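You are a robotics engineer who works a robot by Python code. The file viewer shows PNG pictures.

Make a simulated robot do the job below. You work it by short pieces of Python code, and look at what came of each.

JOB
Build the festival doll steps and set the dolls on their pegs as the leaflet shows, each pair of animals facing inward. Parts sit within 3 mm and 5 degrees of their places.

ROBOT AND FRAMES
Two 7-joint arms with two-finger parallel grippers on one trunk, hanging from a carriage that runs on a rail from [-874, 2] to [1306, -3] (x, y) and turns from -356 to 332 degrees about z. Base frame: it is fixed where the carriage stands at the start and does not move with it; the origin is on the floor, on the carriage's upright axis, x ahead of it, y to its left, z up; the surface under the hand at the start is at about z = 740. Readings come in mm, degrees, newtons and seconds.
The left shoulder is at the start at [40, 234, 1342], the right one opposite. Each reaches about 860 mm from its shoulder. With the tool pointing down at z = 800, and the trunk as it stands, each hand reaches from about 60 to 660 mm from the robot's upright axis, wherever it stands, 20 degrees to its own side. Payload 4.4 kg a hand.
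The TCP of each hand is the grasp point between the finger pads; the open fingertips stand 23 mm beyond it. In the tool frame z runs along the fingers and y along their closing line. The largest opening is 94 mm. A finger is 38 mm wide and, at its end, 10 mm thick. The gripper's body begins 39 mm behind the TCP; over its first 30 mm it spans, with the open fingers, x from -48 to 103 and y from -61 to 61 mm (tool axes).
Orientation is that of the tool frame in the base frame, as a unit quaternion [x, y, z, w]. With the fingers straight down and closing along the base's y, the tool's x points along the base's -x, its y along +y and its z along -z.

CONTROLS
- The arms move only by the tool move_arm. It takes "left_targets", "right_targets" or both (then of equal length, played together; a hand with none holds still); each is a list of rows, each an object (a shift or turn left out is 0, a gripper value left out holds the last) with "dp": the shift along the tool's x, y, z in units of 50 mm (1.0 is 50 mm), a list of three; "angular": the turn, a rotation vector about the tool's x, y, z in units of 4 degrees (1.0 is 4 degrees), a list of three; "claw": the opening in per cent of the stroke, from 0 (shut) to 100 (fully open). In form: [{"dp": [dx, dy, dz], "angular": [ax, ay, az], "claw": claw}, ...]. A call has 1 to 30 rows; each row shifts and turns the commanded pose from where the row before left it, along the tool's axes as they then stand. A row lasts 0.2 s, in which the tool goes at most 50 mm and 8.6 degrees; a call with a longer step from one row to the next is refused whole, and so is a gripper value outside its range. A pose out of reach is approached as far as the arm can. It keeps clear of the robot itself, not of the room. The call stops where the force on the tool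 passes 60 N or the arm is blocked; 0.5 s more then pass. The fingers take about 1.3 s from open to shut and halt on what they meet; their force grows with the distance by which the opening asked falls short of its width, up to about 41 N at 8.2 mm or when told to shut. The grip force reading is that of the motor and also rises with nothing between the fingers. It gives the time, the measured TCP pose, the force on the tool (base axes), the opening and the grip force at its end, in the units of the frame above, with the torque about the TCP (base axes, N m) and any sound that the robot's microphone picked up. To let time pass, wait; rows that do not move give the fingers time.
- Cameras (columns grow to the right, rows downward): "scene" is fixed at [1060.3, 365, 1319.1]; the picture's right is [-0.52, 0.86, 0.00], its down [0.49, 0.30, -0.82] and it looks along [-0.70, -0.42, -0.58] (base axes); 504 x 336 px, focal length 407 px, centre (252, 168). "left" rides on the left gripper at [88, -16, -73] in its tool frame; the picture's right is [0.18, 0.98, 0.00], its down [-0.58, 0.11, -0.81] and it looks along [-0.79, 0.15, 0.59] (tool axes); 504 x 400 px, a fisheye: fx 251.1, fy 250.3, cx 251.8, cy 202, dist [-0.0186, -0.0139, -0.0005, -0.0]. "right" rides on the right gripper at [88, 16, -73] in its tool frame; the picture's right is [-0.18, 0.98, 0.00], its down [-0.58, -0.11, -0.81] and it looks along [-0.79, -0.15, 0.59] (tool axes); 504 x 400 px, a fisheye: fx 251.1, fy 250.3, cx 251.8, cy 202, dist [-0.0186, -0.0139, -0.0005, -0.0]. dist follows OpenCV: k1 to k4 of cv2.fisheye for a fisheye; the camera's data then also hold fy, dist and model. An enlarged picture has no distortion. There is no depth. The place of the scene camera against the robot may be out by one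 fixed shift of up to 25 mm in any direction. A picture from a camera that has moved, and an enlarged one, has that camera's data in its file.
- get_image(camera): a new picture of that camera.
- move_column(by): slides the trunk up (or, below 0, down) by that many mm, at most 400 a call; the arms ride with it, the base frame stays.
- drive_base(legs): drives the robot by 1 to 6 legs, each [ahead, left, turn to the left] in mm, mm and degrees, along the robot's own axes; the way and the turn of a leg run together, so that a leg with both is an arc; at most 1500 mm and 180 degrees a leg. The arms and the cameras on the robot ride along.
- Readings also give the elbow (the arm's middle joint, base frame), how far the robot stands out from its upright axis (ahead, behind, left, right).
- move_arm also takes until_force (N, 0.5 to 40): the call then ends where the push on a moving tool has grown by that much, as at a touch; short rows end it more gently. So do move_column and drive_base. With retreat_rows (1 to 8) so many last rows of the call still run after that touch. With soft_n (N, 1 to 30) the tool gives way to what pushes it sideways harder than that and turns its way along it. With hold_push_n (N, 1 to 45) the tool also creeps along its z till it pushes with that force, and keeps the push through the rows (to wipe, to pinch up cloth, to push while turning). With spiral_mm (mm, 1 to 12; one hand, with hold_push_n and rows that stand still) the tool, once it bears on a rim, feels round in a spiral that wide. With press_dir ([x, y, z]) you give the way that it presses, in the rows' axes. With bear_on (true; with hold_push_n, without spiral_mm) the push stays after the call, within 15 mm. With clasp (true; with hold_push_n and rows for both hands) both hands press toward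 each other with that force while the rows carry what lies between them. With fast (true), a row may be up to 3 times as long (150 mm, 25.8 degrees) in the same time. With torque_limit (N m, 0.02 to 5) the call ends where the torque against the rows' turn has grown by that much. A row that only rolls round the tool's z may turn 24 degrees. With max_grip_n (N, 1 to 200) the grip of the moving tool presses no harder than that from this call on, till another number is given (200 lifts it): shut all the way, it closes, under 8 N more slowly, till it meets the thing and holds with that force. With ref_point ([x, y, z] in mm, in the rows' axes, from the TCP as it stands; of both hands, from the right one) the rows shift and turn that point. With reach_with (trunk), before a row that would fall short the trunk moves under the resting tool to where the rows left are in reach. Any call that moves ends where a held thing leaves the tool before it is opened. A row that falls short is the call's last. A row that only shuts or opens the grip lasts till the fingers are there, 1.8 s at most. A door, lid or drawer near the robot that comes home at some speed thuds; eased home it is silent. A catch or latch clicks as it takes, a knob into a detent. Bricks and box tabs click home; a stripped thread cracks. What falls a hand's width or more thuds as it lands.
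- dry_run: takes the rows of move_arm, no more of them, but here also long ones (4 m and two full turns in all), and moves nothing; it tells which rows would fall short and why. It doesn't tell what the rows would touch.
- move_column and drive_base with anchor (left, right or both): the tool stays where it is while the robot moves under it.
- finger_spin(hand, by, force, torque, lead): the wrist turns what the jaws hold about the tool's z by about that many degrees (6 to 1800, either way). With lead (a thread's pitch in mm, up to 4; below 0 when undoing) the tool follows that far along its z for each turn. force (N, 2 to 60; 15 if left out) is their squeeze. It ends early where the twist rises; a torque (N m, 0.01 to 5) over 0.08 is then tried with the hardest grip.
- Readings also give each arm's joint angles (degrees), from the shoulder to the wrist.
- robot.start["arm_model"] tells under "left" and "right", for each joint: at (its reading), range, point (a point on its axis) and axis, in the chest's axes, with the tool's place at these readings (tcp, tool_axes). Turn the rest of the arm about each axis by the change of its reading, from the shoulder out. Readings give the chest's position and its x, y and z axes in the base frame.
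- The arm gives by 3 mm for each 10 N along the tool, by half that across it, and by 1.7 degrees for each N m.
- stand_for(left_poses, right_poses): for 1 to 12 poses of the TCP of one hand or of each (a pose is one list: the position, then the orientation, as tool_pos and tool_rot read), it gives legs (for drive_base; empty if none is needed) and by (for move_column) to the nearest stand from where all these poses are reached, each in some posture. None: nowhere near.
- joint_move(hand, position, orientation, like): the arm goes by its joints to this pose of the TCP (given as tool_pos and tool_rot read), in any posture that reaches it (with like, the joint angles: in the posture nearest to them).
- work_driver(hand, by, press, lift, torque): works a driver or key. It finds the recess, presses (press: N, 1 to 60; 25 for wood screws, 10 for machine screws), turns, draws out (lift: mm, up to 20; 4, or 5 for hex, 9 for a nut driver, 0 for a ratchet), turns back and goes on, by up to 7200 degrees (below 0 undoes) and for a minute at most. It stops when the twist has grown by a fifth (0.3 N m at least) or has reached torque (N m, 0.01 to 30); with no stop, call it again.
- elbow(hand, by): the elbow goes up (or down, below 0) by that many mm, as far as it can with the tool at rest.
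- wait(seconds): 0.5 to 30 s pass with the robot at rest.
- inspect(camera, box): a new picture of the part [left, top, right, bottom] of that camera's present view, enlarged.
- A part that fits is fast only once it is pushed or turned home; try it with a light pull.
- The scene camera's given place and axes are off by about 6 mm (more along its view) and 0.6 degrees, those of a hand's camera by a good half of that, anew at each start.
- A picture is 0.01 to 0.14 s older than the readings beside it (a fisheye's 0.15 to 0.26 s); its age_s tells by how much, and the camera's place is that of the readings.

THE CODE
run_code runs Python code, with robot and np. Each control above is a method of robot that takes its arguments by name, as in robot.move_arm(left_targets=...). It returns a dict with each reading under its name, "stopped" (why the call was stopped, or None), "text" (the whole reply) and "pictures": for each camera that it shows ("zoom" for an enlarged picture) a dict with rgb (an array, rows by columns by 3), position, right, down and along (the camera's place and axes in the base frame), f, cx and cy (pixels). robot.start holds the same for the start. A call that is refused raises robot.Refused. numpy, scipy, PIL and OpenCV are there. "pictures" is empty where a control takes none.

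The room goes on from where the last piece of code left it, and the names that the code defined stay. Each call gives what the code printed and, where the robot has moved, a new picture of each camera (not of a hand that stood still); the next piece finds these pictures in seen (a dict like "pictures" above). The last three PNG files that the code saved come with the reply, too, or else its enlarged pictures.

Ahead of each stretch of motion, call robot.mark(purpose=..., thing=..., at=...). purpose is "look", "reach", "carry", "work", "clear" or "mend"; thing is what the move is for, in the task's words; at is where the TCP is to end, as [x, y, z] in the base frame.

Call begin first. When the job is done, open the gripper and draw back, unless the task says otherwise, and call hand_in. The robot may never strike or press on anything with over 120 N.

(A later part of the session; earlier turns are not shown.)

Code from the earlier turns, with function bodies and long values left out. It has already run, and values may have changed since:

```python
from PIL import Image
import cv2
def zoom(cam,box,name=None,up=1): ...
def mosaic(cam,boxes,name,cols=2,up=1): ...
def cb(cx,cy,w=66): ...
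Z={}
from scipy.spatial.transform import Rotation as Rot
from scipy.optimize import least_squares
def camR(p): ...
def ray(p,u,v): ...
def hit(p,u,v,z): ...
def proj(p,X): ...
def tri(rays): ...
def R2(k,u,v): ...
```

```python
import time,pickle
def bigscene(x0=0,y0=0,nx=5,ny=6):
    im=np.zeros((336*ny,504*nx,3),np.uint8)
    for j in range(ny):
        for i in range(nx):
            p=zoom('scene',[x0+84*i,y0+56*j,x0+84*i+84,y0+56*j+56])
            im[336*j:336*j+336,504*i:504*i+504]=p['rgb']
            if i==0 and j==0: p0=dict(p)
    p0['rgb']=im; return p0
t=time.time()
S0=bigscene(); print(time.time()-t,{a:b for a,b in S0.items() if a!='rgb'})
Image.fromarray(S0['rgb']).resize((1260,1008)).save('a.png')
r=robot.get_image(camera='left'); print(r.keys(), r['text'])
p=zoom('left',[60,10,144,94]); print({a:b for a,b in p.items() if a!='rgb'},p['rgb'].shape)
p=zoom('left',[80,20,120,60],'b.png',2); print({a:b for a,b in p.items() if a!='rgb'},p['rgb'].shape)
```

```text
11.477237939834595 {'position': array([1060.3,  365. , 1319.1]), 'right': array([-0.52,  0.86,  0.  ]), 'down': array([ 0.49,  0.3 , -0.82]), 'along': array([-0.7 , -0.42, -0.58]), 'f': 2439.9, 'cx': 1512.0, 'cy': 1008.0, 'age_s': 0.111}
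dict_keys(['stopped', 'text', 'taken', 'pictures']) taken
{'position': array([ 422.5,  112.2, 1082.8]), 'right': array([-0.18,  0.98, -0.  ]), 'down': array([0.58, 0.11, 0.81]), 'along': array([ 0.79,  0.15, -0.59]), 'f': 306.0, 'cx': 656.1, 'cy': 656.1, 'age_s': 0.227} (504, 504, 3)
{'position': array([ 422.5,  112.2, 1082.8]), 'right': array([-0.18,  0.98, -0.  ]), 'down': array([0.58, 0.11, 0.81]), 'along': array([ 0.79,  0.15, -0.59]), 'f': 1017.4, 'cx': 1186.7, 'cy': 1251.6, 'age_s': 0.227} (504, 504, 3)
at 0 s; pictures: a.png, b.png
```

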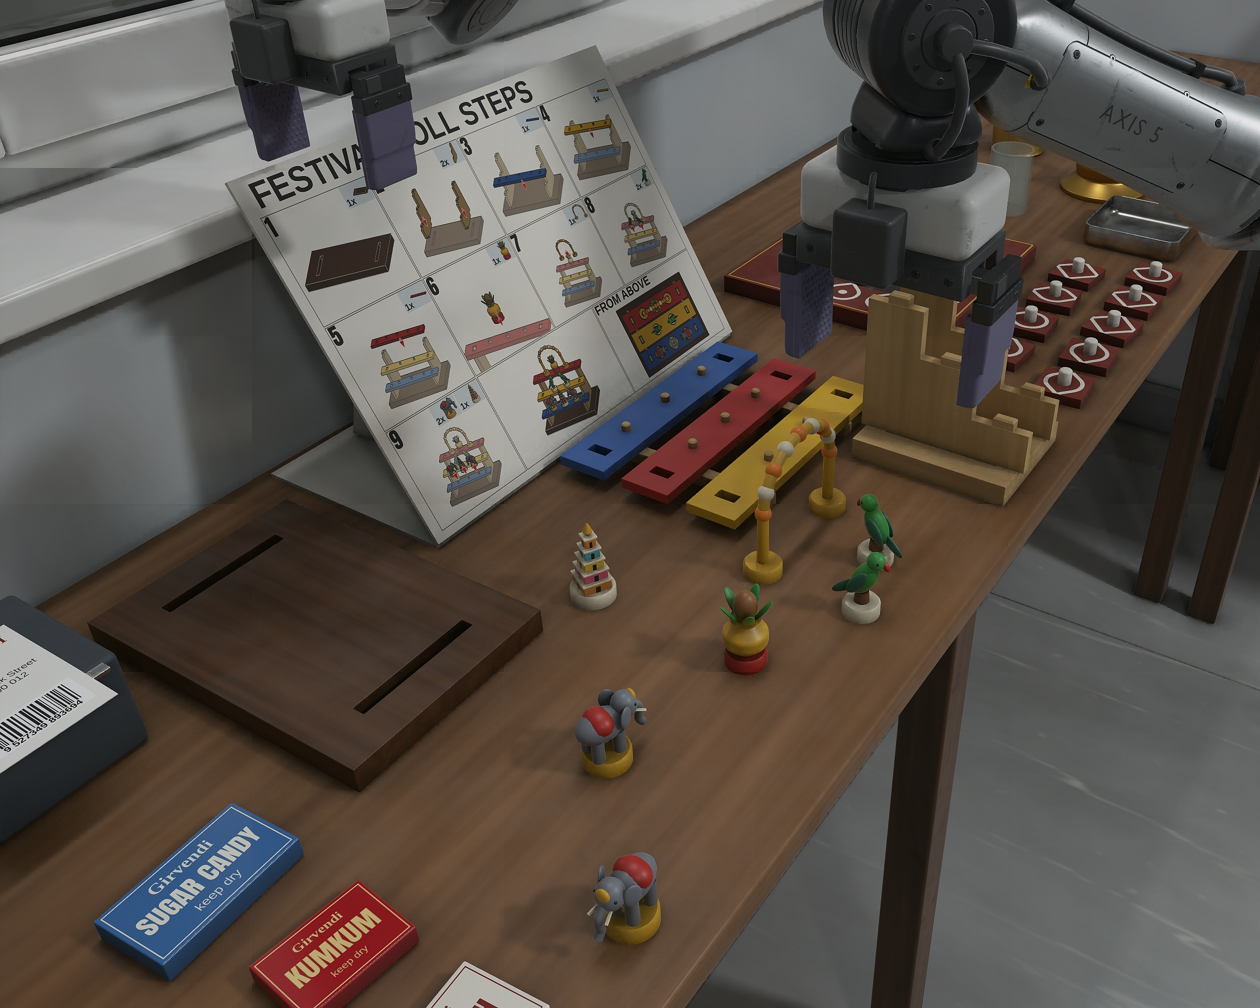

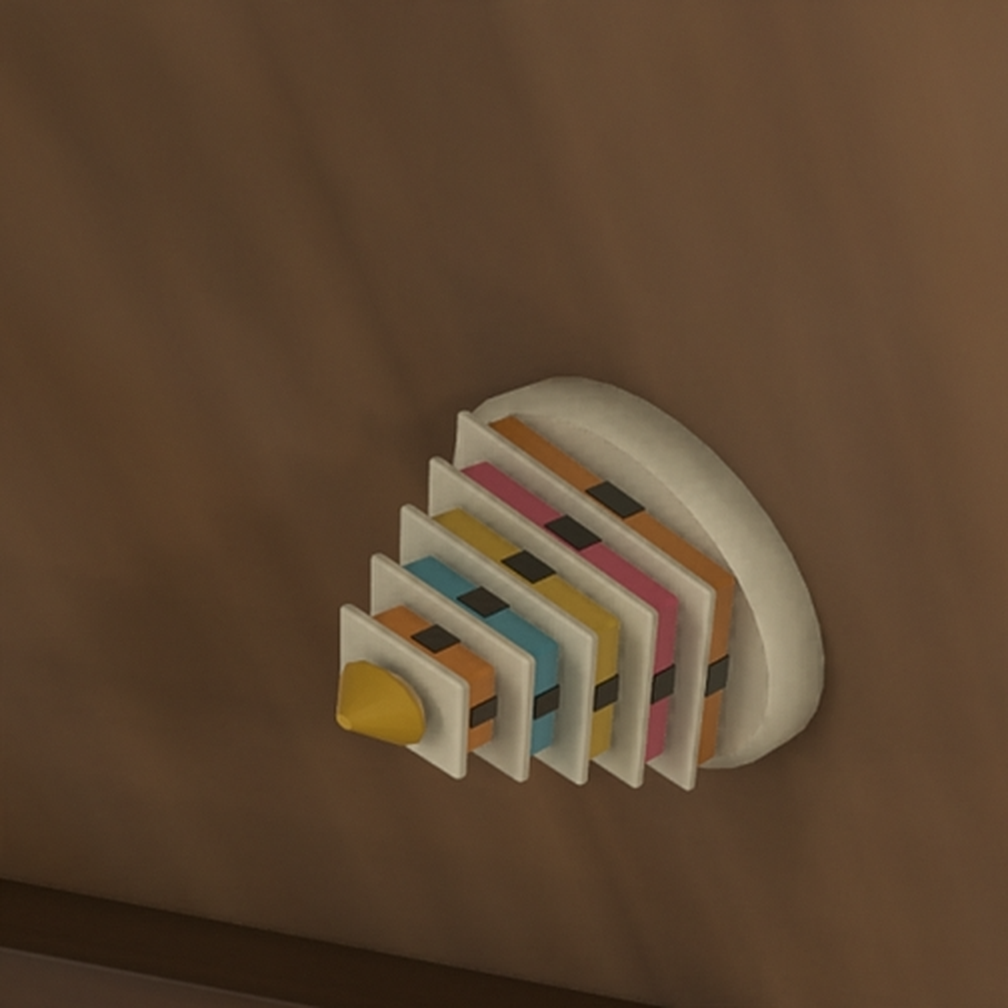

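```python
FB=1500.;WB,HB,CXB,CYB=3400,2100,1700.,1500.
_uu,_vv=np.meshgrid(np.arange(WB,dtype=np.float32)+.5,np.arange(HB,dtype=np.float32)+.5)
_x=(_uu-CXB)/FB;_y=(_vv-CYB)/FB;_t=np.hypot(_x,_y)+1e-9
_ok=_t<1.4
_px=np.where(_ok,np.tan(_t)*_x/_t,1e3).astype(np.float32);_py=np.where(_ok,np.tan(_t)*_y/_t,1e3).astype(np.float32)
def bighand(cam,box=(0,0,504,260),step=56):
    im=np.zeros((HB,WB,3),np.uint8); best=np.zeros((HB,WB),np.float32)
    p0=None
    for y in np.arange(box[1],box[3]-1,step):
        for x in np.arange(box[0],box[2]-1,step):
            x=min(x,504-step); y=min(y,400-step)
            if np.hypot(x+step/2-252,y+step/2-202)>275: continue
            try: p=zoom(cam,[float(x),float(y),float(x+step),float(y+step)])
            except robot.Refused as e: continue
            p0=p
            s=8
            mx=_px[::s,::s]*p['f']+p['cx'];my=_py[::s,::s]*p['f']+p['cy']
            h,w=p['rgb'].shape[:2]
            jj,ii=np.nonzero((mx>0)&(mx<w)&(my>0)&(my<h))
            if len(jj)==0: continue
            sl=(slice(max(jj.min()*s-s,0),jj.max()*s+s),slice(max(ii.min()*s-s,0),ii.max()*s+s))
            mx=(_px[sl]*p['f']+p['cx']-.5).astype(np.float32);my=(_py[sl]*p['f']+p['cy']-.5).astype(np.float32)
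            m=(mx>-.6)&(mx<w-.4)&(my>-.6)&(my<h-.4)&(best[sl]<p['f'])
            wv=cv2.remap(p['rgb'],mx,my,cv2.INTER_CUBIC,borderMode=cv2.BORDER_REPLICATE)
            im[sl][m]=wv[m];best[sl][m]=p['f']
    return dict(rgb=im,position=p0['position'],right=p0['right'],down=p0['down'],along=p0['along'],f=FB,fy=FB,cx=CXB,cy=CYB,model='fisheye',dist=np.zeros(4),cam=cam)
ST=robot.start
CAP={}
def cap(name,cam,**kw):
    c=bigscene(**kw) if cam=='scene' else bighand(cam,**kw)
    c['cam']=cam; c['st']={k:v for k,v in ST.items() if k not in('pictures','text','arm_model')}; c['name']=name
    CAP[name]=c; return c
S0['cam']='scene';S0['st']={k:v for k,v in ST.items() if k not in('pictures','text','arm_model')};S0['name']='S0';CAP['S0']=S0
t=time.time()
cap('L0','left');cap('R0','right');print(time.time()-t)
Image.fromarray(CAP['L0']['rgb']).resize((1700,1050)).save('a.png')
Image.fromarray(CAP['R0']['rgb']).resize((1700,1050)).save('b.png')
print(ST['left_tool_pos'],ST['left_tool_rot'],ST['right_tool_rot'],ST['right_joint angles'])
```

```text
80.65128445625305
[508.7, 129.9, 1011.3] [0.0, 1.0, -0.001, -0.001] [0.0, 1.0, 0.0, 0.001] [33.4, 33.4, -25.9, 100.9, 46.1, -114.9, 30.6]
at 0 s; pictures: a.png, b.png
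```

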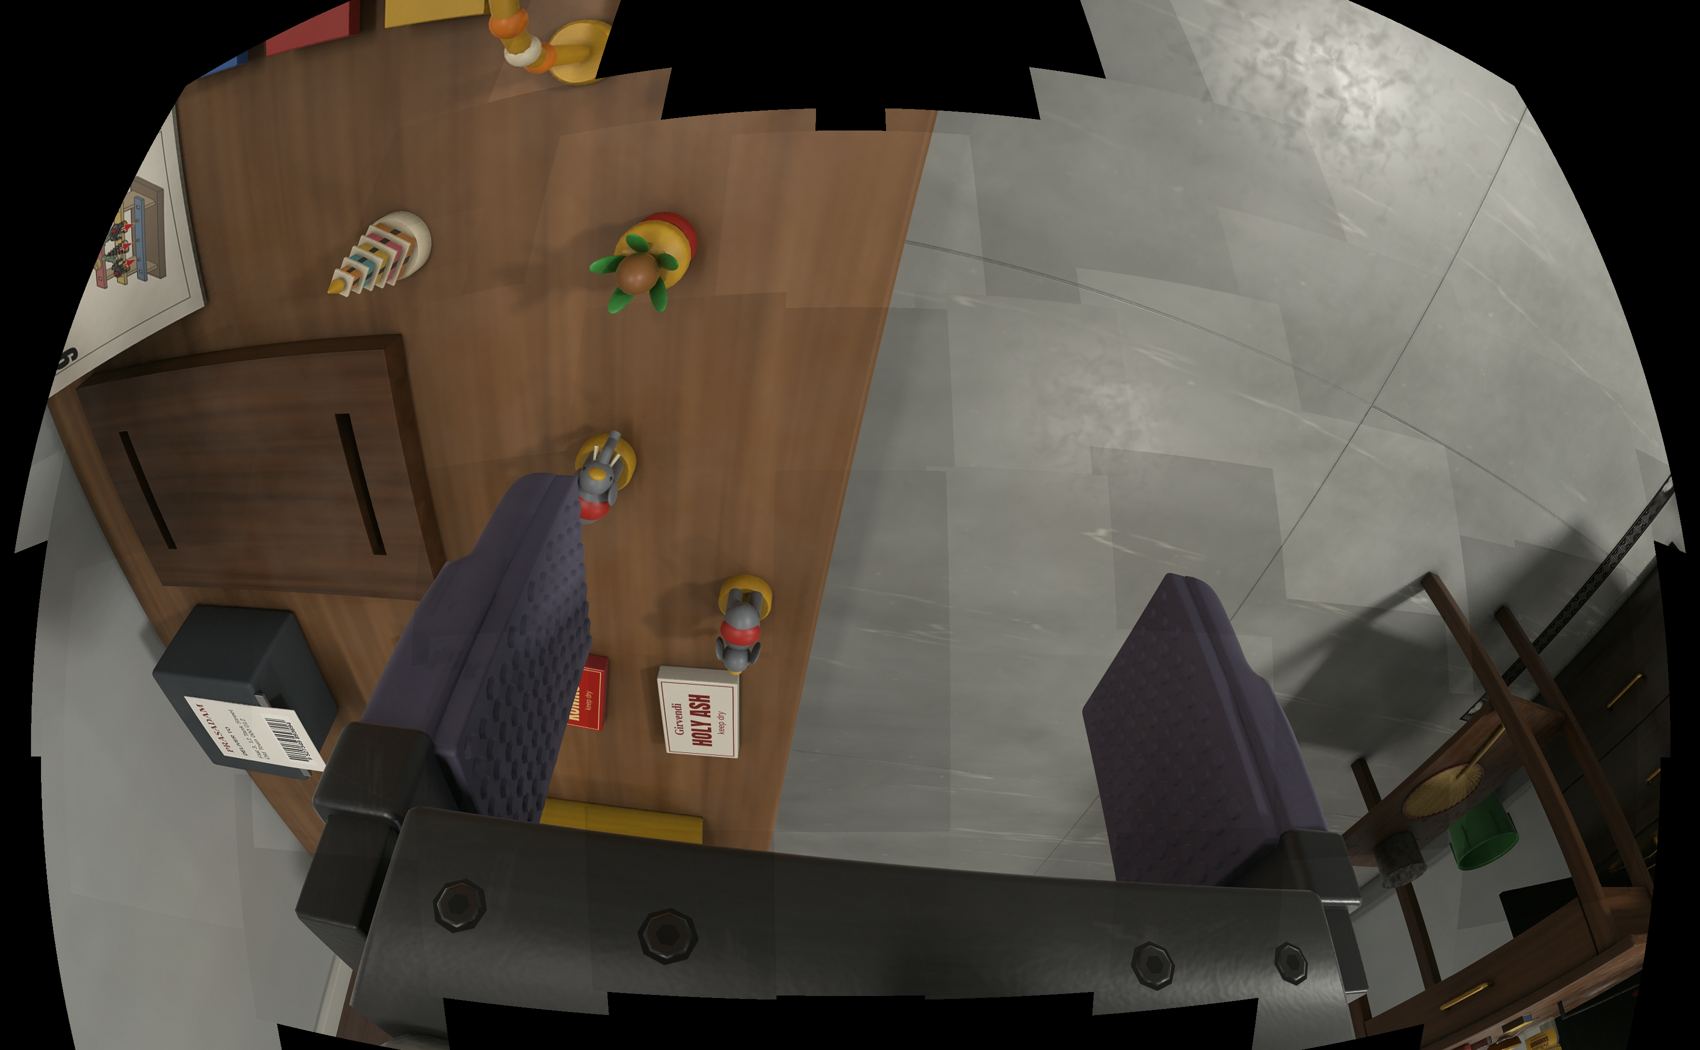

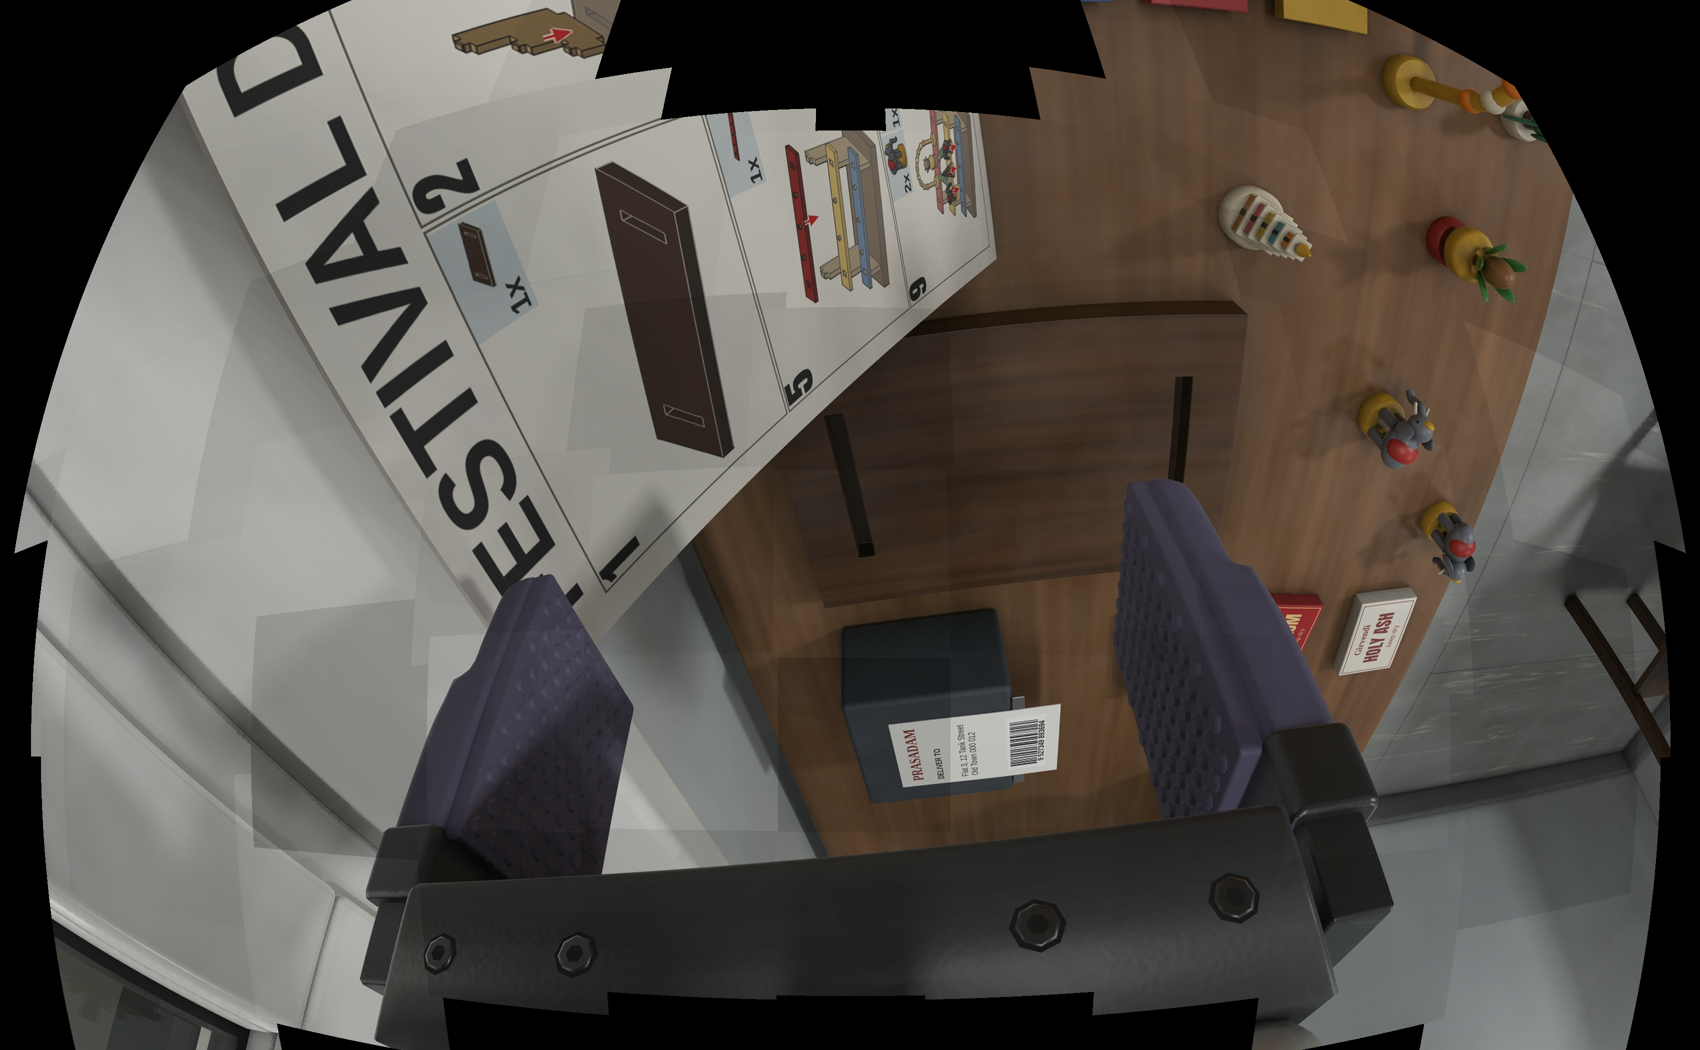

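```python
from PIL import ImageDraw
CAL={'scene':np.array([3.,15.,-3.,0,0,0]),'left':np.zeros(6),'right':np.zeros(6)}
DP={}  # per stop pose correction
def cpose(c,CAL_=None,DP_=None):
    CAL_=CAL_ or CAL; DP_=DP if DP_ is None else DP_
    d=CAL_[c['cam']]
    if '_R' not in c: c['_R']=camR(c)
    R=c['_R']; o=np.array(c['position'],float)
    if c['cam']=='scene': return o+d[:3],Rot.from_rotvec(np.radians(d[3:])).as_matrix()@R
    o=o+R@d[:3]; R=R@Rot.from_rotvec(np.radians(d[3:])).as_matrix()
    e=DP_.get(skey(c,c['cam']))
    if e is not None:
        t=np.array(c['st'][c['cam']+'_tool_pos']); E=Rot.from_rotvec(np.radians(e[3:])).as_matrix()
        o=t+e[:3]+E@(o-t); R=E@R
    return o,R
def skey(c,h): return (h,)+tuple(c['st'][h+'_tool_pos'])
def tpose(c,h,DP_=None):
    DP_=DP if DP_ is None else DP_
    t=np.array(c['st'][h+'_tool_pos'],float);R=Rot.from_quat(c['st'][h+'_tool_rot']).as_matrix()
    e=DP_.get(skey(c,h))
    if e is not None: t=t+e[:3];R=Rot.from_rotvec(np.radians(e[3:])).as_matrix()@R
    return t,R
def dir2pix(c,D):
    if c.get('model')=='fisheye':
        r=np.hypot(D[...,0],D[...,1])+1e-12;t=np.arctan2(r,D[...,2]);k=c['dist']
        t=t*(1+k[0]*t**2+k[1]*t**4+k[2]*t**6+k[3]*t**8)
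        return c['cx']+c['f']*t*D[...,0]/r,c['cy']+c['fy']*t*D[...,1]/r
    return c['cx']+c['f']*D[...,0]/D[...,2],c['cy']+c['f']*D[...,1]/D[...,2]
def samp(c,D):
    u,v=dir2pix(c,D)
    return cv2.remap(c['rgb'],(u-.5).astype(np.float32),(v-.5).astype(np.float32),cv2.INTER_CUBIC)
def view(c,X,mm,n=300,nh=None,gam=0.7):
    if isinstance(c,str): c=CAP[c]
    nh=nh or n
    o,R=cpose(c); z=R.T@(np.array(X,float)-o); dist=np.linalg.norm(z); z/=dist
    x=np.cross([0,1,0],z);x/=np.linalg.norm(x);y=np.cross(z,x);V=np.array([x,y,z]).T
    f=n*dist/mm
    uu,vv=np.meshgrid(np.arange(n)+.5-n/2,np.arange(nh)+.5-nh/2)
    D=np.stack([uu/f,vv/f,np.ones_like(uu)],-1)@V.T
    im=samp(c,D); im=(255*(im/255.)**gam).astype(np.uint8)
    return dict(c=c,V=V,f=f,n=n,nh=nh,im=im)
def vdir(v,u,w):
    d=v['V']@np.array([(u-v['n']/2)/v['f'],(w-v['nh']/2)/v['f'],1]);return d/np.linalg.norm(d)
def vray(v,u,w):
    o,R=cpose(v['c']);return o,R@vdir(v,u,w)
def vhit(v,u,w,z,ax=2):
    o,d=vray(v,u,w);return o+d*(z-o[ax])/d[ax]
def vproj(v,X):
    o,R=cpose(v['c']);q=(np.atleast_2d(X)-o)@R@v['V'];return np.c_[v['n']/2+v['f']*q[:,0]/q[:,2],v['nh']/2+v['f']*q[:,1]/q[:,2]]
def sheet(vs,name,cols=4,cross=True,lines=None,labels=None):
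    global SH
    n,nh=vs[0]['n'],vs[0]['nh'];rows=(len(vs)+cols-1)//cols
    im=Image.new('RGB',(n*min(cols,len(vs)),nh*rows))
    for i,v in enumerate(vs):
        t=Image.fromarray(v['im']);d=ImageDraw.Draw(t)
        if cross:
            for a,b in((-14,-5),(5,14)):
                d.line([n/2+a,nh/2,n/2+b,nh/2],fill=(0,255,0));d.line([n/2,nh/2+a,n/2,nh/2+b],fill=(0,255,0))
        L=lines(v) if callable(lines) else lines
        for P in (L or []):
            P=np.array(P,float)
            if len(P)==1:
                q=vproj(v,P)[0];d.ellipse([q[0]-2.5,q[1]-2.5,q[0]+1.5,q[1]+1.5],outline=(255,0,255));continue
            q=vproj(v,P);s=np.r_[0,np.cumsum(np.linalg.norm(np.diff(q,axis=0),axis=1))]
            if s[-1]>1e5: continue
            ss=np.arange(0,s[-1],4)
            for a,b in zip(np.interp(ss,s,q[:,0]),np.interp(ss,s,q[:,1])):
                if 0<=a<n and 0<=b<nh: d.point([int(a),int(b)],fill=(0,255,255))
        d.text((3,2),f"{i} {v['c']['name']} {labels[i] if labels else ''}",fill=(255,255,0))
        im.paste(t,((i%cols)*n,(i//cols)*nh))
    im.save(name);SH=dict(vs=vs,cols=cols);return SH
def spick(u,w,sh=None):
    sh=sh or SH;v0=sh['vs'][0];i=int(w//v0['nh'])*sh['cols']+int(u//v0['n']);return sh['vs'][i],u%v0['n'],w%v0['nh']
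def chit(c,u,v,z):
    c=CAP[c];o,R=cpose(c);d=R@c['_R'].T@ray(c,u,v)[1];return o+d*(z-o[2])/d[2]
def cray(c,u,v):
    c=CAP[c];o,R=cpose(c);return o,R@c['_R'].T@ray(c,u,v)[1]
LM={}
for n,obs in dict(tip=dict(S0=(587,524),L0=(330,291),R0=(1308,253)),leafc=dict(S0=(442,531),L0=(191,303),R0=(989,246)),ash=dict(S0=(465,963),L0=(657,675),R0=(1356,602)),kum=dict(S0=(418,928),L0=(609,666),R0=(1322,607)),lab=dict(S0=(118,696),L0=(293,711),R0=(1061,704)),leaf2=dict(S0=(261,216),R0=(606,592)),yel=dict(S0=(687,507),L0=(385,27),R0=(1280,20))).items():
    LM[n],e=tri([cray(k,2*u,2*v) for k,(u,v) in obs.items()]);print(n,LM[n],e)
vs=[view(k,LM[n],24,240) for k in('S0','L0','R0') for n in LM]
sheet(vs,'a.png',cols=7,labels=[n for k in range(3) for n in LM]);
```

```text
tip [523.45 -89.21 798.98] [0.63, 0.59, 0.22]
leafc [ 535.55 -229.24  745.53] [1.61, 1.66, 1.43]
ash [813.17  48.38 742.77] [1.17, 2.37, 2.01]
kum [811.04  13.91 744.57] [1.85, 2.88, 1.53]
lab [ 813.23 -210.12  809.8 ] [0.61, 0.63, 0.41]
leaf2 [ 532.98 -359.89  978.  ] [1.85, 1.85]
yel [412.13 -80.94 750.36] [2.14, 2.58, 1.46]
at 0 s; pictures: a.png
```

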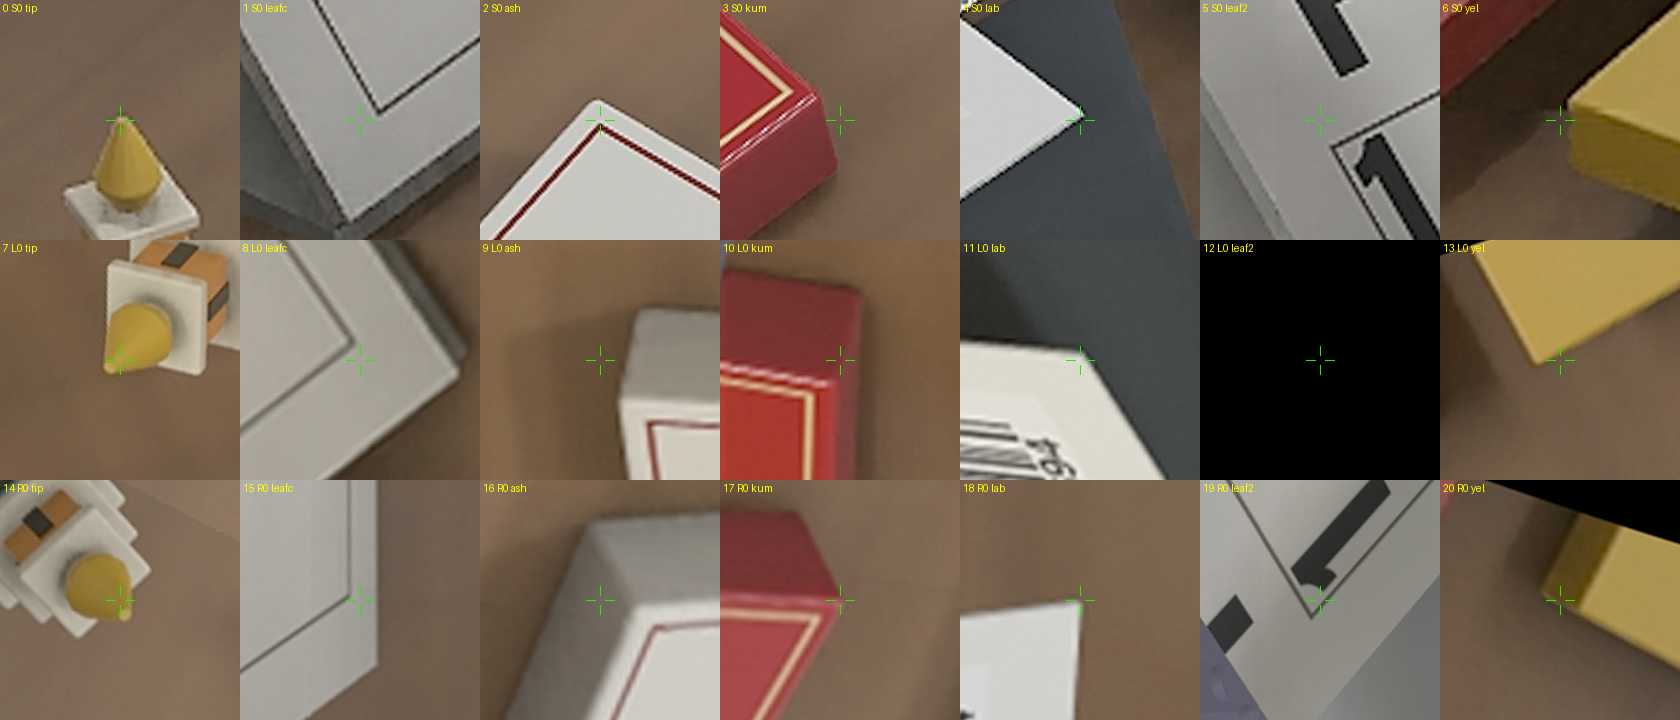

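```python
OBS=[]  # (name, cap, dir, sigma_px_of_raw)
def add(name,*pts,s=1.0,sh=None):
    for u,w in pts:
        v,a,b=spick(u,w,sh);OBS.append((name,v['c'],vdir(v,a,b),s))
add('tip',(122,119),(111,367),(125,615))
add('leafc',(379,113),(354,342),(350,597))
add('ash',(600,126),(650,423),(655,628))
add('kum',(791,92),(811,393),(820,617))
add('lab',(1085,115),(1087,353),(1082,601))
add('leaf2',(1334,148),(1312,617))
add('yel',(1568,102),(1537,365),(1578,613),s=1.5)
def W(c,h,p):
    t,R=tpose(CAP[c] if isinstance(c,str) else c,h);return t+np.array(p,float)@R.T
def boxl(x0,x1,y0,y1,z0,z1):
    a=np.array([[x0,y0,z0],[x1,y0,z0],[x1,y1,z0],[x0,y1,z0],[x0,y0,z0]],float);b=a.copy();b[:,2]=z1
    return [a,b]+[np.array([a[i],b[i]]) for i in range(4)]
def fingl(c,h):
    c=CAP[c] if isinstance(c,str) else c
    g=c['st'][h+'_finger_gap']/2
    return [W(c,h,l) for s in(-1,1) for l in boxl(-19,19,s*g,s*(g+10),-30,23)]
vs=[view('S0',W('S0',h,[0,0,-20]),150,800) for h in('left','right')]
shA=sheet(vs,'a.png',cols=2,cross=False,lines=fingl('S0','left')+fingl('S0','right'))
vs=[view(k,W('S0',h,[0,0,-15]),240,900,600) for k,h in(('L0','left'),('R0','right'))]
shB=sheet(vs,'b.png',cols=1,cross=False,lines=lambda v:fingl('S0',v['c']['cam']))
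```

```text
at 0 s; pictures: a.png, b.png
```

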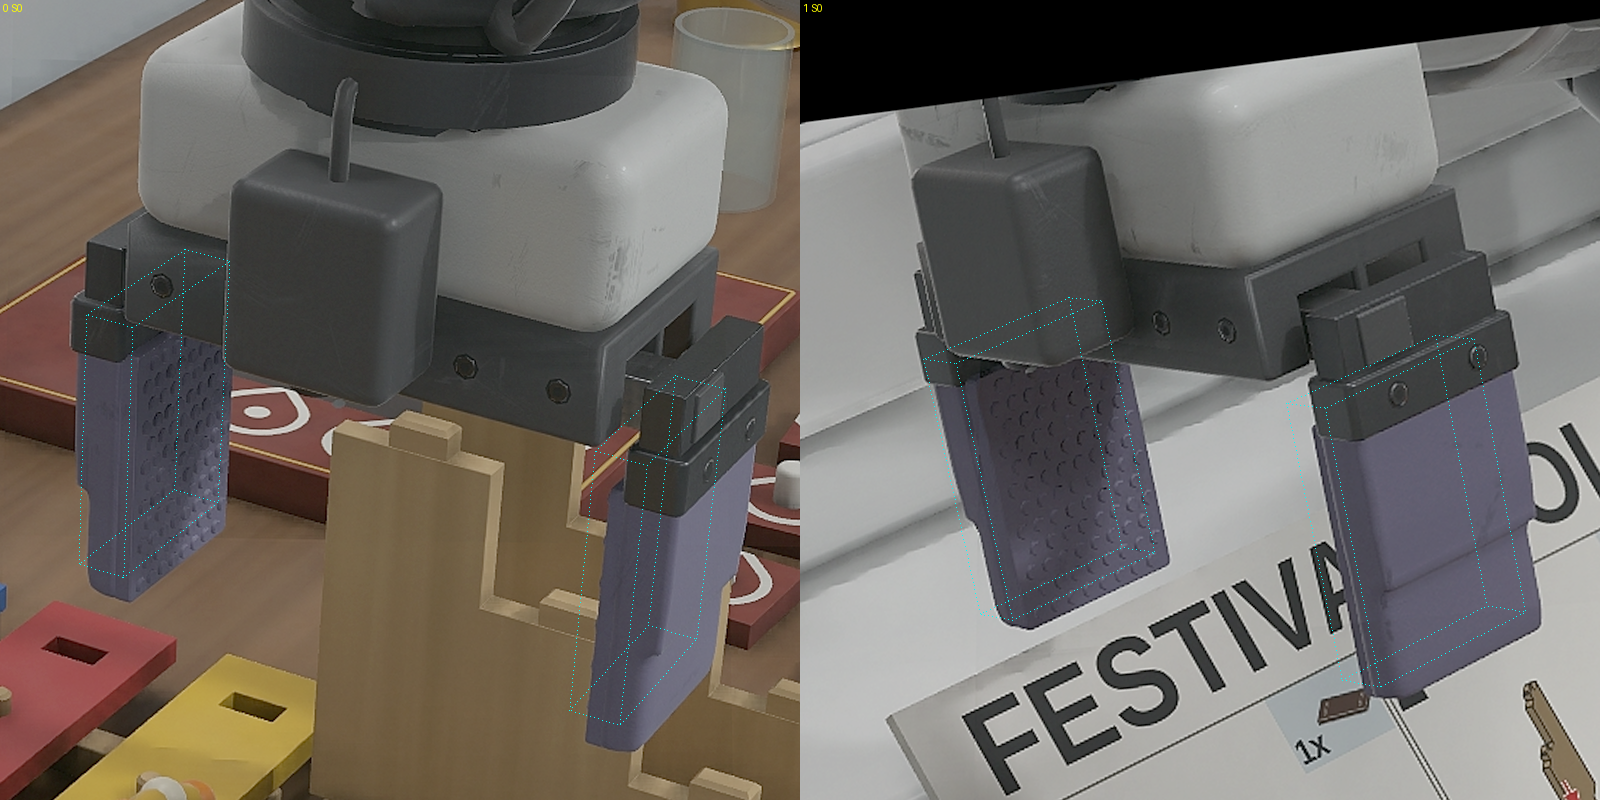

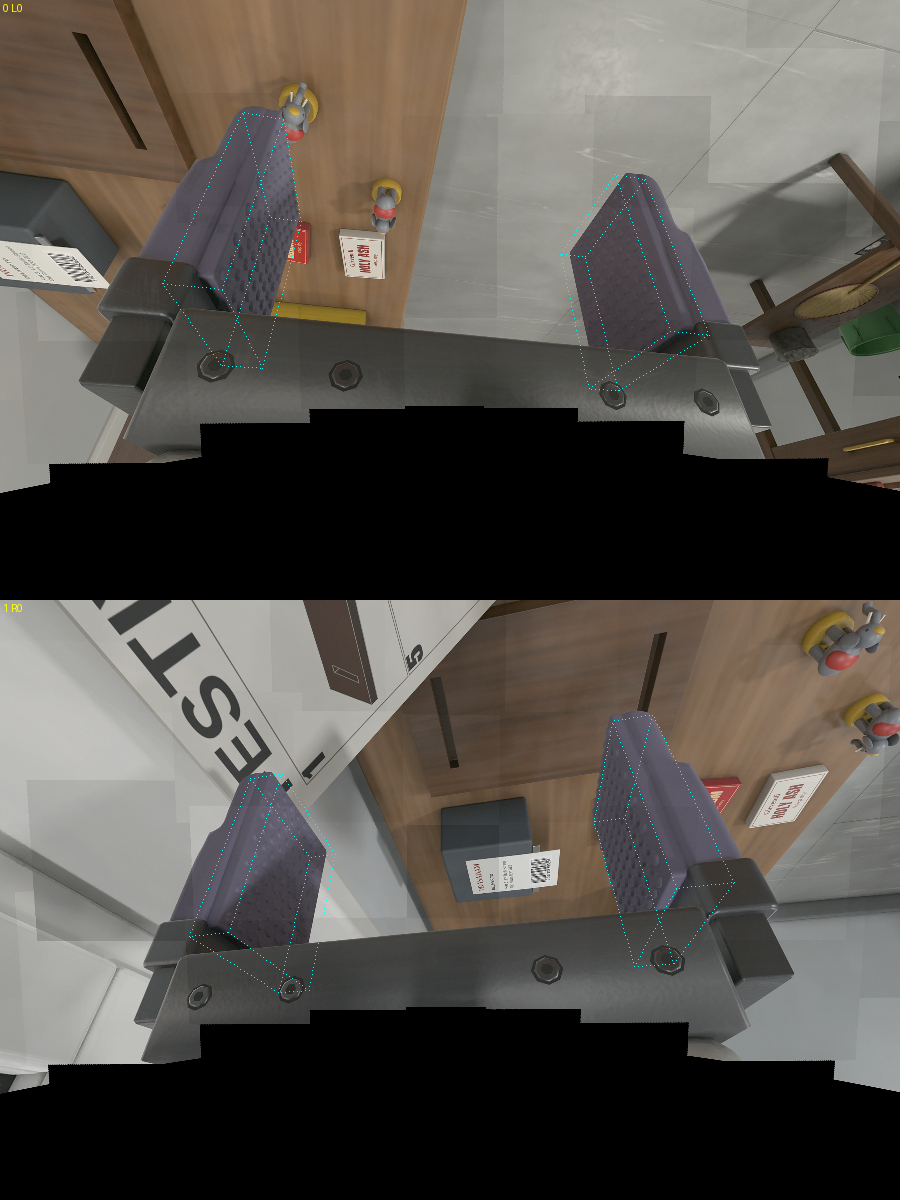

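```python
PAR=dict(scr=np.array([24.,20,40,-47]),fscr=np.array([10.,14.,-29]),base=np.array([663.,-222,0,752,88,130,96,4.5,51,14]))
PRI=dict(scr=(PAR['scr'].copy(),np.array([5,5,5,5.])),fscr=(PAR['fscr'].copy(),np.array([5,.5,5.])),base=(PAR['base'].copy(),np.ones(10)*20))
for k in LM: PAR[k]=LM[k].copy()
def Rz(a): return Rot.from_euler('z',a,degrees=True).as_matrix()
def gpt(h,fn):
    def f(P,c,D):
        t,R=tpose(c,h,D);return t+np.array(fn(P,c['st'][h+'_finger_gap']/2),float)@R.T
    f.h=h;f.nm='grip';return f
def screw(h,sx,i): return gpt(h,lambda P,g:[sx*P['scr'][0],np.sign(i)*P['scr'][abs(i)],P['scr'][3]])
def fscrew(h,sx,sy): return gpt(h,lambda P,g:[sx*P['fscr'][0],sy*(g+P['fscr'][1]),P['fscr'][2]])
def opt(key,fn):
    def f(P,c,D):
        p=P[key];return np.array([p[0],p[1],p[3]])+np.array(fn(p,P),float)@Rz(p[2]).T
    f.nm=key;return f
def bcorner(sx,sy,low=0,key='base'): return opt(key,lambda p,P:[sx*P['base'][4],sy*P['base'][5],-low*P['base'][9]])
def bslot(s,sx,sy,key='base'): return opt(key,lambda p,P:[sx*P['base'][8],s*P['base'][6]+sy*P['base'][7],0])
EXTRA=[]
def solve(free=None,cal=True,verbose=True,obs=None):
    obs=OBS if obs is None else obs
    for n,c,d,s in obs:
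        if isinstance(n,str) and n not in PAR:
            PAR[n]=tri([(cpose(c2)[0],cpose(c2)[1]@d2) for n2,c2,d2,_ in obs if n2==n])[0]
        for h in([c['cam']] if c['cam']!='scene' else [])+([n.h] if hasattr(n,'h') else []): DP.setdefault(skey(c,h),np.zeros(6))
    items=[(PAR,k) for k in(free if free is not None else PAR)]+([(CAL,k) for k in CAL]+[(DP,k) for k in DP] if cal else [])
    x0=np.concatenate([D[k] for D,k in items])
    def unpack(x):
        P,C,D=dict(PAR),dict(CAL),dict(DP);i=0
        for S,k in items:
            n=len(S[k]);(P if S is PAR else C if S is CAL else D)[k]=x[i:i+n];i+=n
        return P,C,D
    def res(x,det=False):
        P,C,D=unpack(x);r=[];cp={}
        for n,c,d,s in obs:
            if id(c) not in cp: cp[id(c)]=cpose(c,C,D)
            o,R=cp[id(c)];X=P[n] if isinstance(n,str) else n(P,c,D)
            q=(X-o)@R;w=(2440 if c['cam']=='scene' else 1200)/s/0.7
            if q.ndim==1:
                q=q/np.sqrt(q@q);e=(q-d)*w
            else:
                a,b=q;nn=np.array([a[1]*b[2]-a[2]*b[1],a[2]*b[0]-a[0]*b[2],a[0]*b[1]-a[1]*b[0]]);e=np.array([nn@d/np.sqrt(nn@nn)*w])
            r.append(e)
        if det: return r
        r.append(C['scene']/[15,15,15,.5,.5,.5]);r+= [C[h]/[2,2,2.5,.3,.3,.3] for h in('left','right')]
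        r+=[e/[.3,.3,.3,.08,.08,.08] for e in D.values()]
        r+=[(P[k]-m)/s for k,(m,s) in PRI.items()]
        r+=[np.atleast_1d(f(P)) for f in EXTRA]
        return np.concatenate(r)
    sol=least_squares(res,x0,loss='soft_l1',f_scale=2.5,max_nfev=25,x_scale='jac',ftol=1e-5)
    P,C,D=unpack(sol.x);PAR.update(P);CAL.update(C);DP.update(D)
    sd=np.sqrt(np.diag(np.linalg.pinv(sol.jac.T@sol.jac)));i=0;global SD;SD={}
    for S,k in items: SD[k]=sd[i:i+len(S[k])];i+=len(S[k])
    e=np.array([np.linalg.norm(a) for a in res(sol.x,True)])
    print('n',len(e),'rms',np.sqrt((e**2).mean()).round(2),'bad',[(i,obs[i][0] if isinstance(obs[i][0],str) else obs[i][0].nm,obs[i][1]['name'],round(float(e[i]),1)) for i in np.nonzero(e>3)[0]][:20])
    if verbose and cal:
        for k in CAL: print(k,CAL[k],'+-',SD[k])
add(screw('left',-1,-2),(161,286),sh=shA);add(screw('left',-1,1),(465,366),sh=shA);add(screw('left',-1,2),(559,391),sh=shA)
add(screw('right',-1,1),(1161,322),sh=shA);add(screw('right',-1,2),(1226,330),sh=shA)
add(fscrew('left',-1,1),(710,469),sh=shA);add(fscrew('left',1,1),(751,428),sh=shA)
add(fscrew('right',-1,1),(1399,394),sh=shA);add(fscrew('right',1,1),(1478,356),sh=shA)
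def addraw(name,c,u,v,s=1.):
    c=CAP[c];cpose(c);OBS.append((name,c,c['_R'].T@ray(c,u,v)[1],s))
for i,(u,v) in zip((-2,-1,1,2),((460,905),(668,936),(1153,966),(1292,963))): addraw(screw('left',1,i),'L0',2*u,2*v,3)
for i,(u,v) in zip((-2,-1,1,2),((440,953),(576,954),(1038,925),(1235,897))): addraw(screw('right',1,i),'R0',2*u,2*v,3)
tipl=lambda h,sy,off: gpt(h,lambda P,g:[[-19,sy*(g+off),22.7],[19,sy*(g+off),22.7]])
add(tipl('left',-1,.3),(180,565),sh=shA,s=3);add(tipl('left',1,9.7),(675,708),sh=shA,s=3)
add(tipl('right',-1,.3),(1100,597),sh=shA,s=3);add(tipl('right',1,9.7),(1475,663),sh=shA,s=3)
solve();print(PAR['scr'],PAR['fscr'])
fs=[bcorner(-1,1),bcorner(1,1),bcorner(1,-1),bcorner(-1,-1),bslot(1,-1,0),bslot(1,1,0),bslot(-1,-1,0),bslot(-1,1,0)]
sheet([view(k,f(PAR,None,DP),30,240,gam=.5) for k in('S0','L0','R0') for f in fs],'a.png',cols=8,cross=False);
```

```text
n 41 rms 0.45 bad []
scene [-3.67 15.64 -2.36  0.03  0.19  0.62] +- [1.91 0.96 2.03 0.06 0.2  0.1 ]
left [-0.01  1.02  2.73  0.19 -0.36 -0.58] +- [0.15 0.45 0.48 0.19 0.09 0.09]
right [ 1.59  0.62 -0.07 -0.17  0.04  0.19] +- [0.18 0.47 0.5  0.18 0.11 0.09]
[ 26.83  21.64  39.47 -48.49] [  9.98  15.34 -33.05]
at 0 s; pictures: a.png
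```

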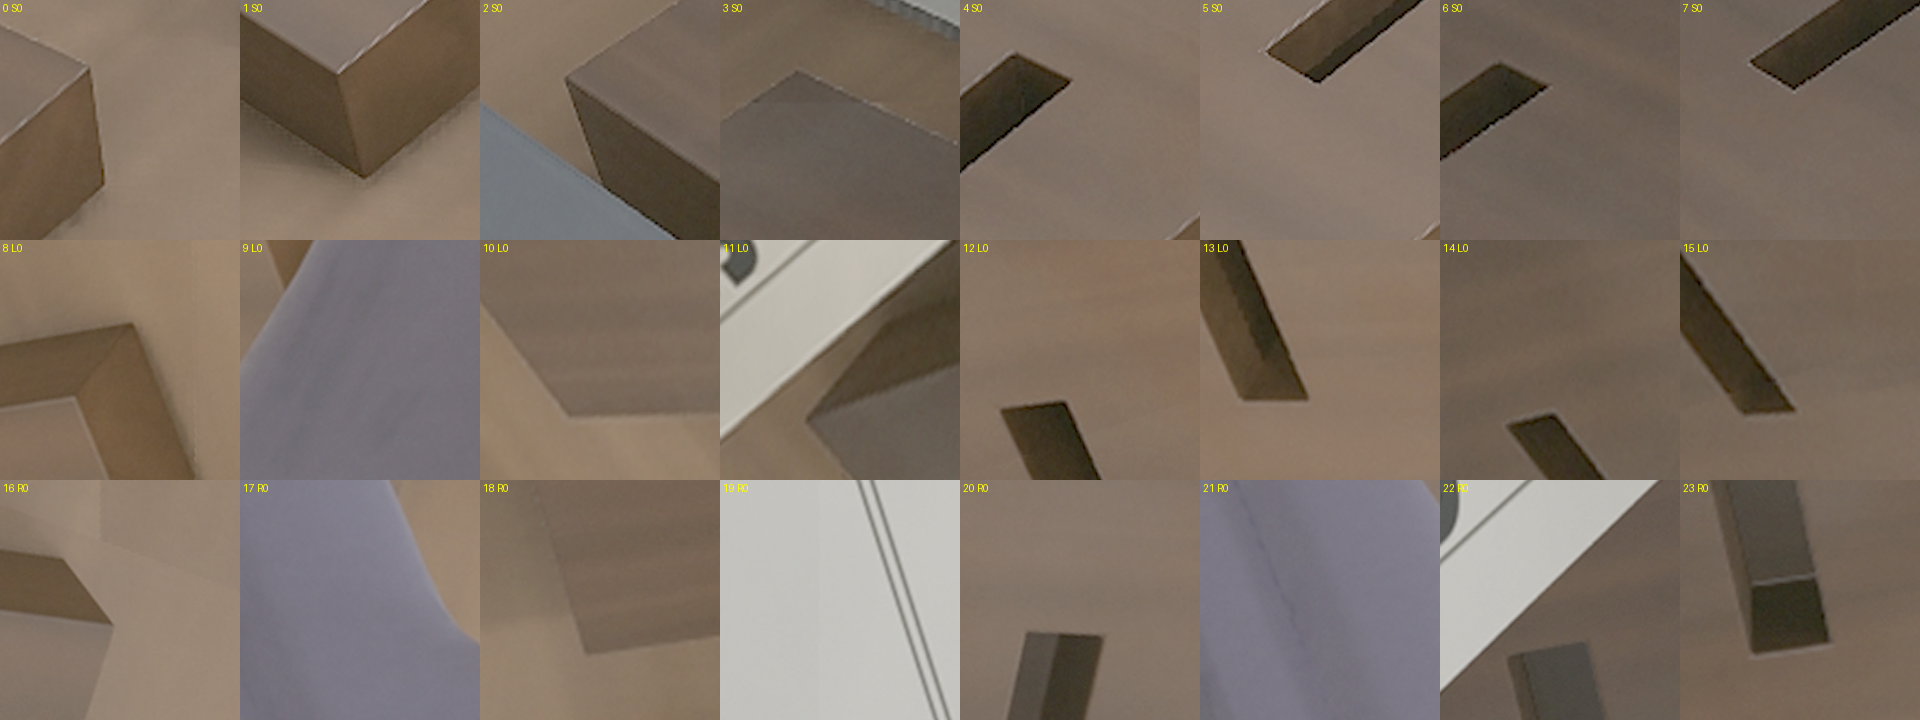

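```python
add(bcorner(-1,1),(90,67),(76,398),(114,625));add(bcorner(-1,1,1),(105,182),(133,323),(63,558))
add(bcorner(1,1),(338,74));add(bcorner(1,1,1),(364,179))
add(bcorner(1,-1),(565,78),(570,417),(585,655));add(bcorner(-1,-1),(797,70),(806,421))
add(bslot(1,-1,-1),(1015,52),(1000,409),(1026,631));add(bslot(1,-1,1),(1073,80),(1066,401),(1104,636))
add(bslot(1,1,-1),(1265,52),(1242,400));add(bslot(1,1,1),(1318,84),(1310,400))
add(bslot(-1,-1,-1),(1499,62),(1507,424),(1507,657));add(bslot(-1,-1,1),(1549,86),(1556,413),(1588,642))
add(bslot(-1,1,-1),(1748,62),(1745,415),(1752,655));add(bslot(-1,1,1),(1794,89),(1797,411),(1831,642))
solve();print(PAR['scr'],PAR['fscr'],PAR['base'],SD['base'])
shA=sheet([view('S0',[205,55,815],230,1300,1200)],'a.png',cross=False)
shB=sheet([view('S0',[310,-115,755],300,1600,1000)],'b.png',cross=False)
```

```text
n 76 rms 0.54 bad []
scene [-4.88 15.75 -0.53  0.06  0.02  0.65] +- [1.29 0.86 1.02 0.04 0.07 0.08]
left [-0.    1.14  2.96  0.12 -0.38 -0.56] +- [0.15 0.42 0.42 0.1  0.08 0.08]
right [ 1.61  0.75  0.17 -0.22  0.06  0.22] +- [0.16 0.43 0.43 0.1  0.1  0.08]
[ 26.6   21.61  39.44 -48.54] [  9.95  15.42 -33.14] [ 664.9  -224.54    0.42  759.73   87.81  129.88   95.03    4.94   50.52   19.42] [0.49 0.48 0.08 0.66 0.15 0.19 0.14 0.07 0.1  0.22]
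at 0 s; pictures: a.png, b.png
```

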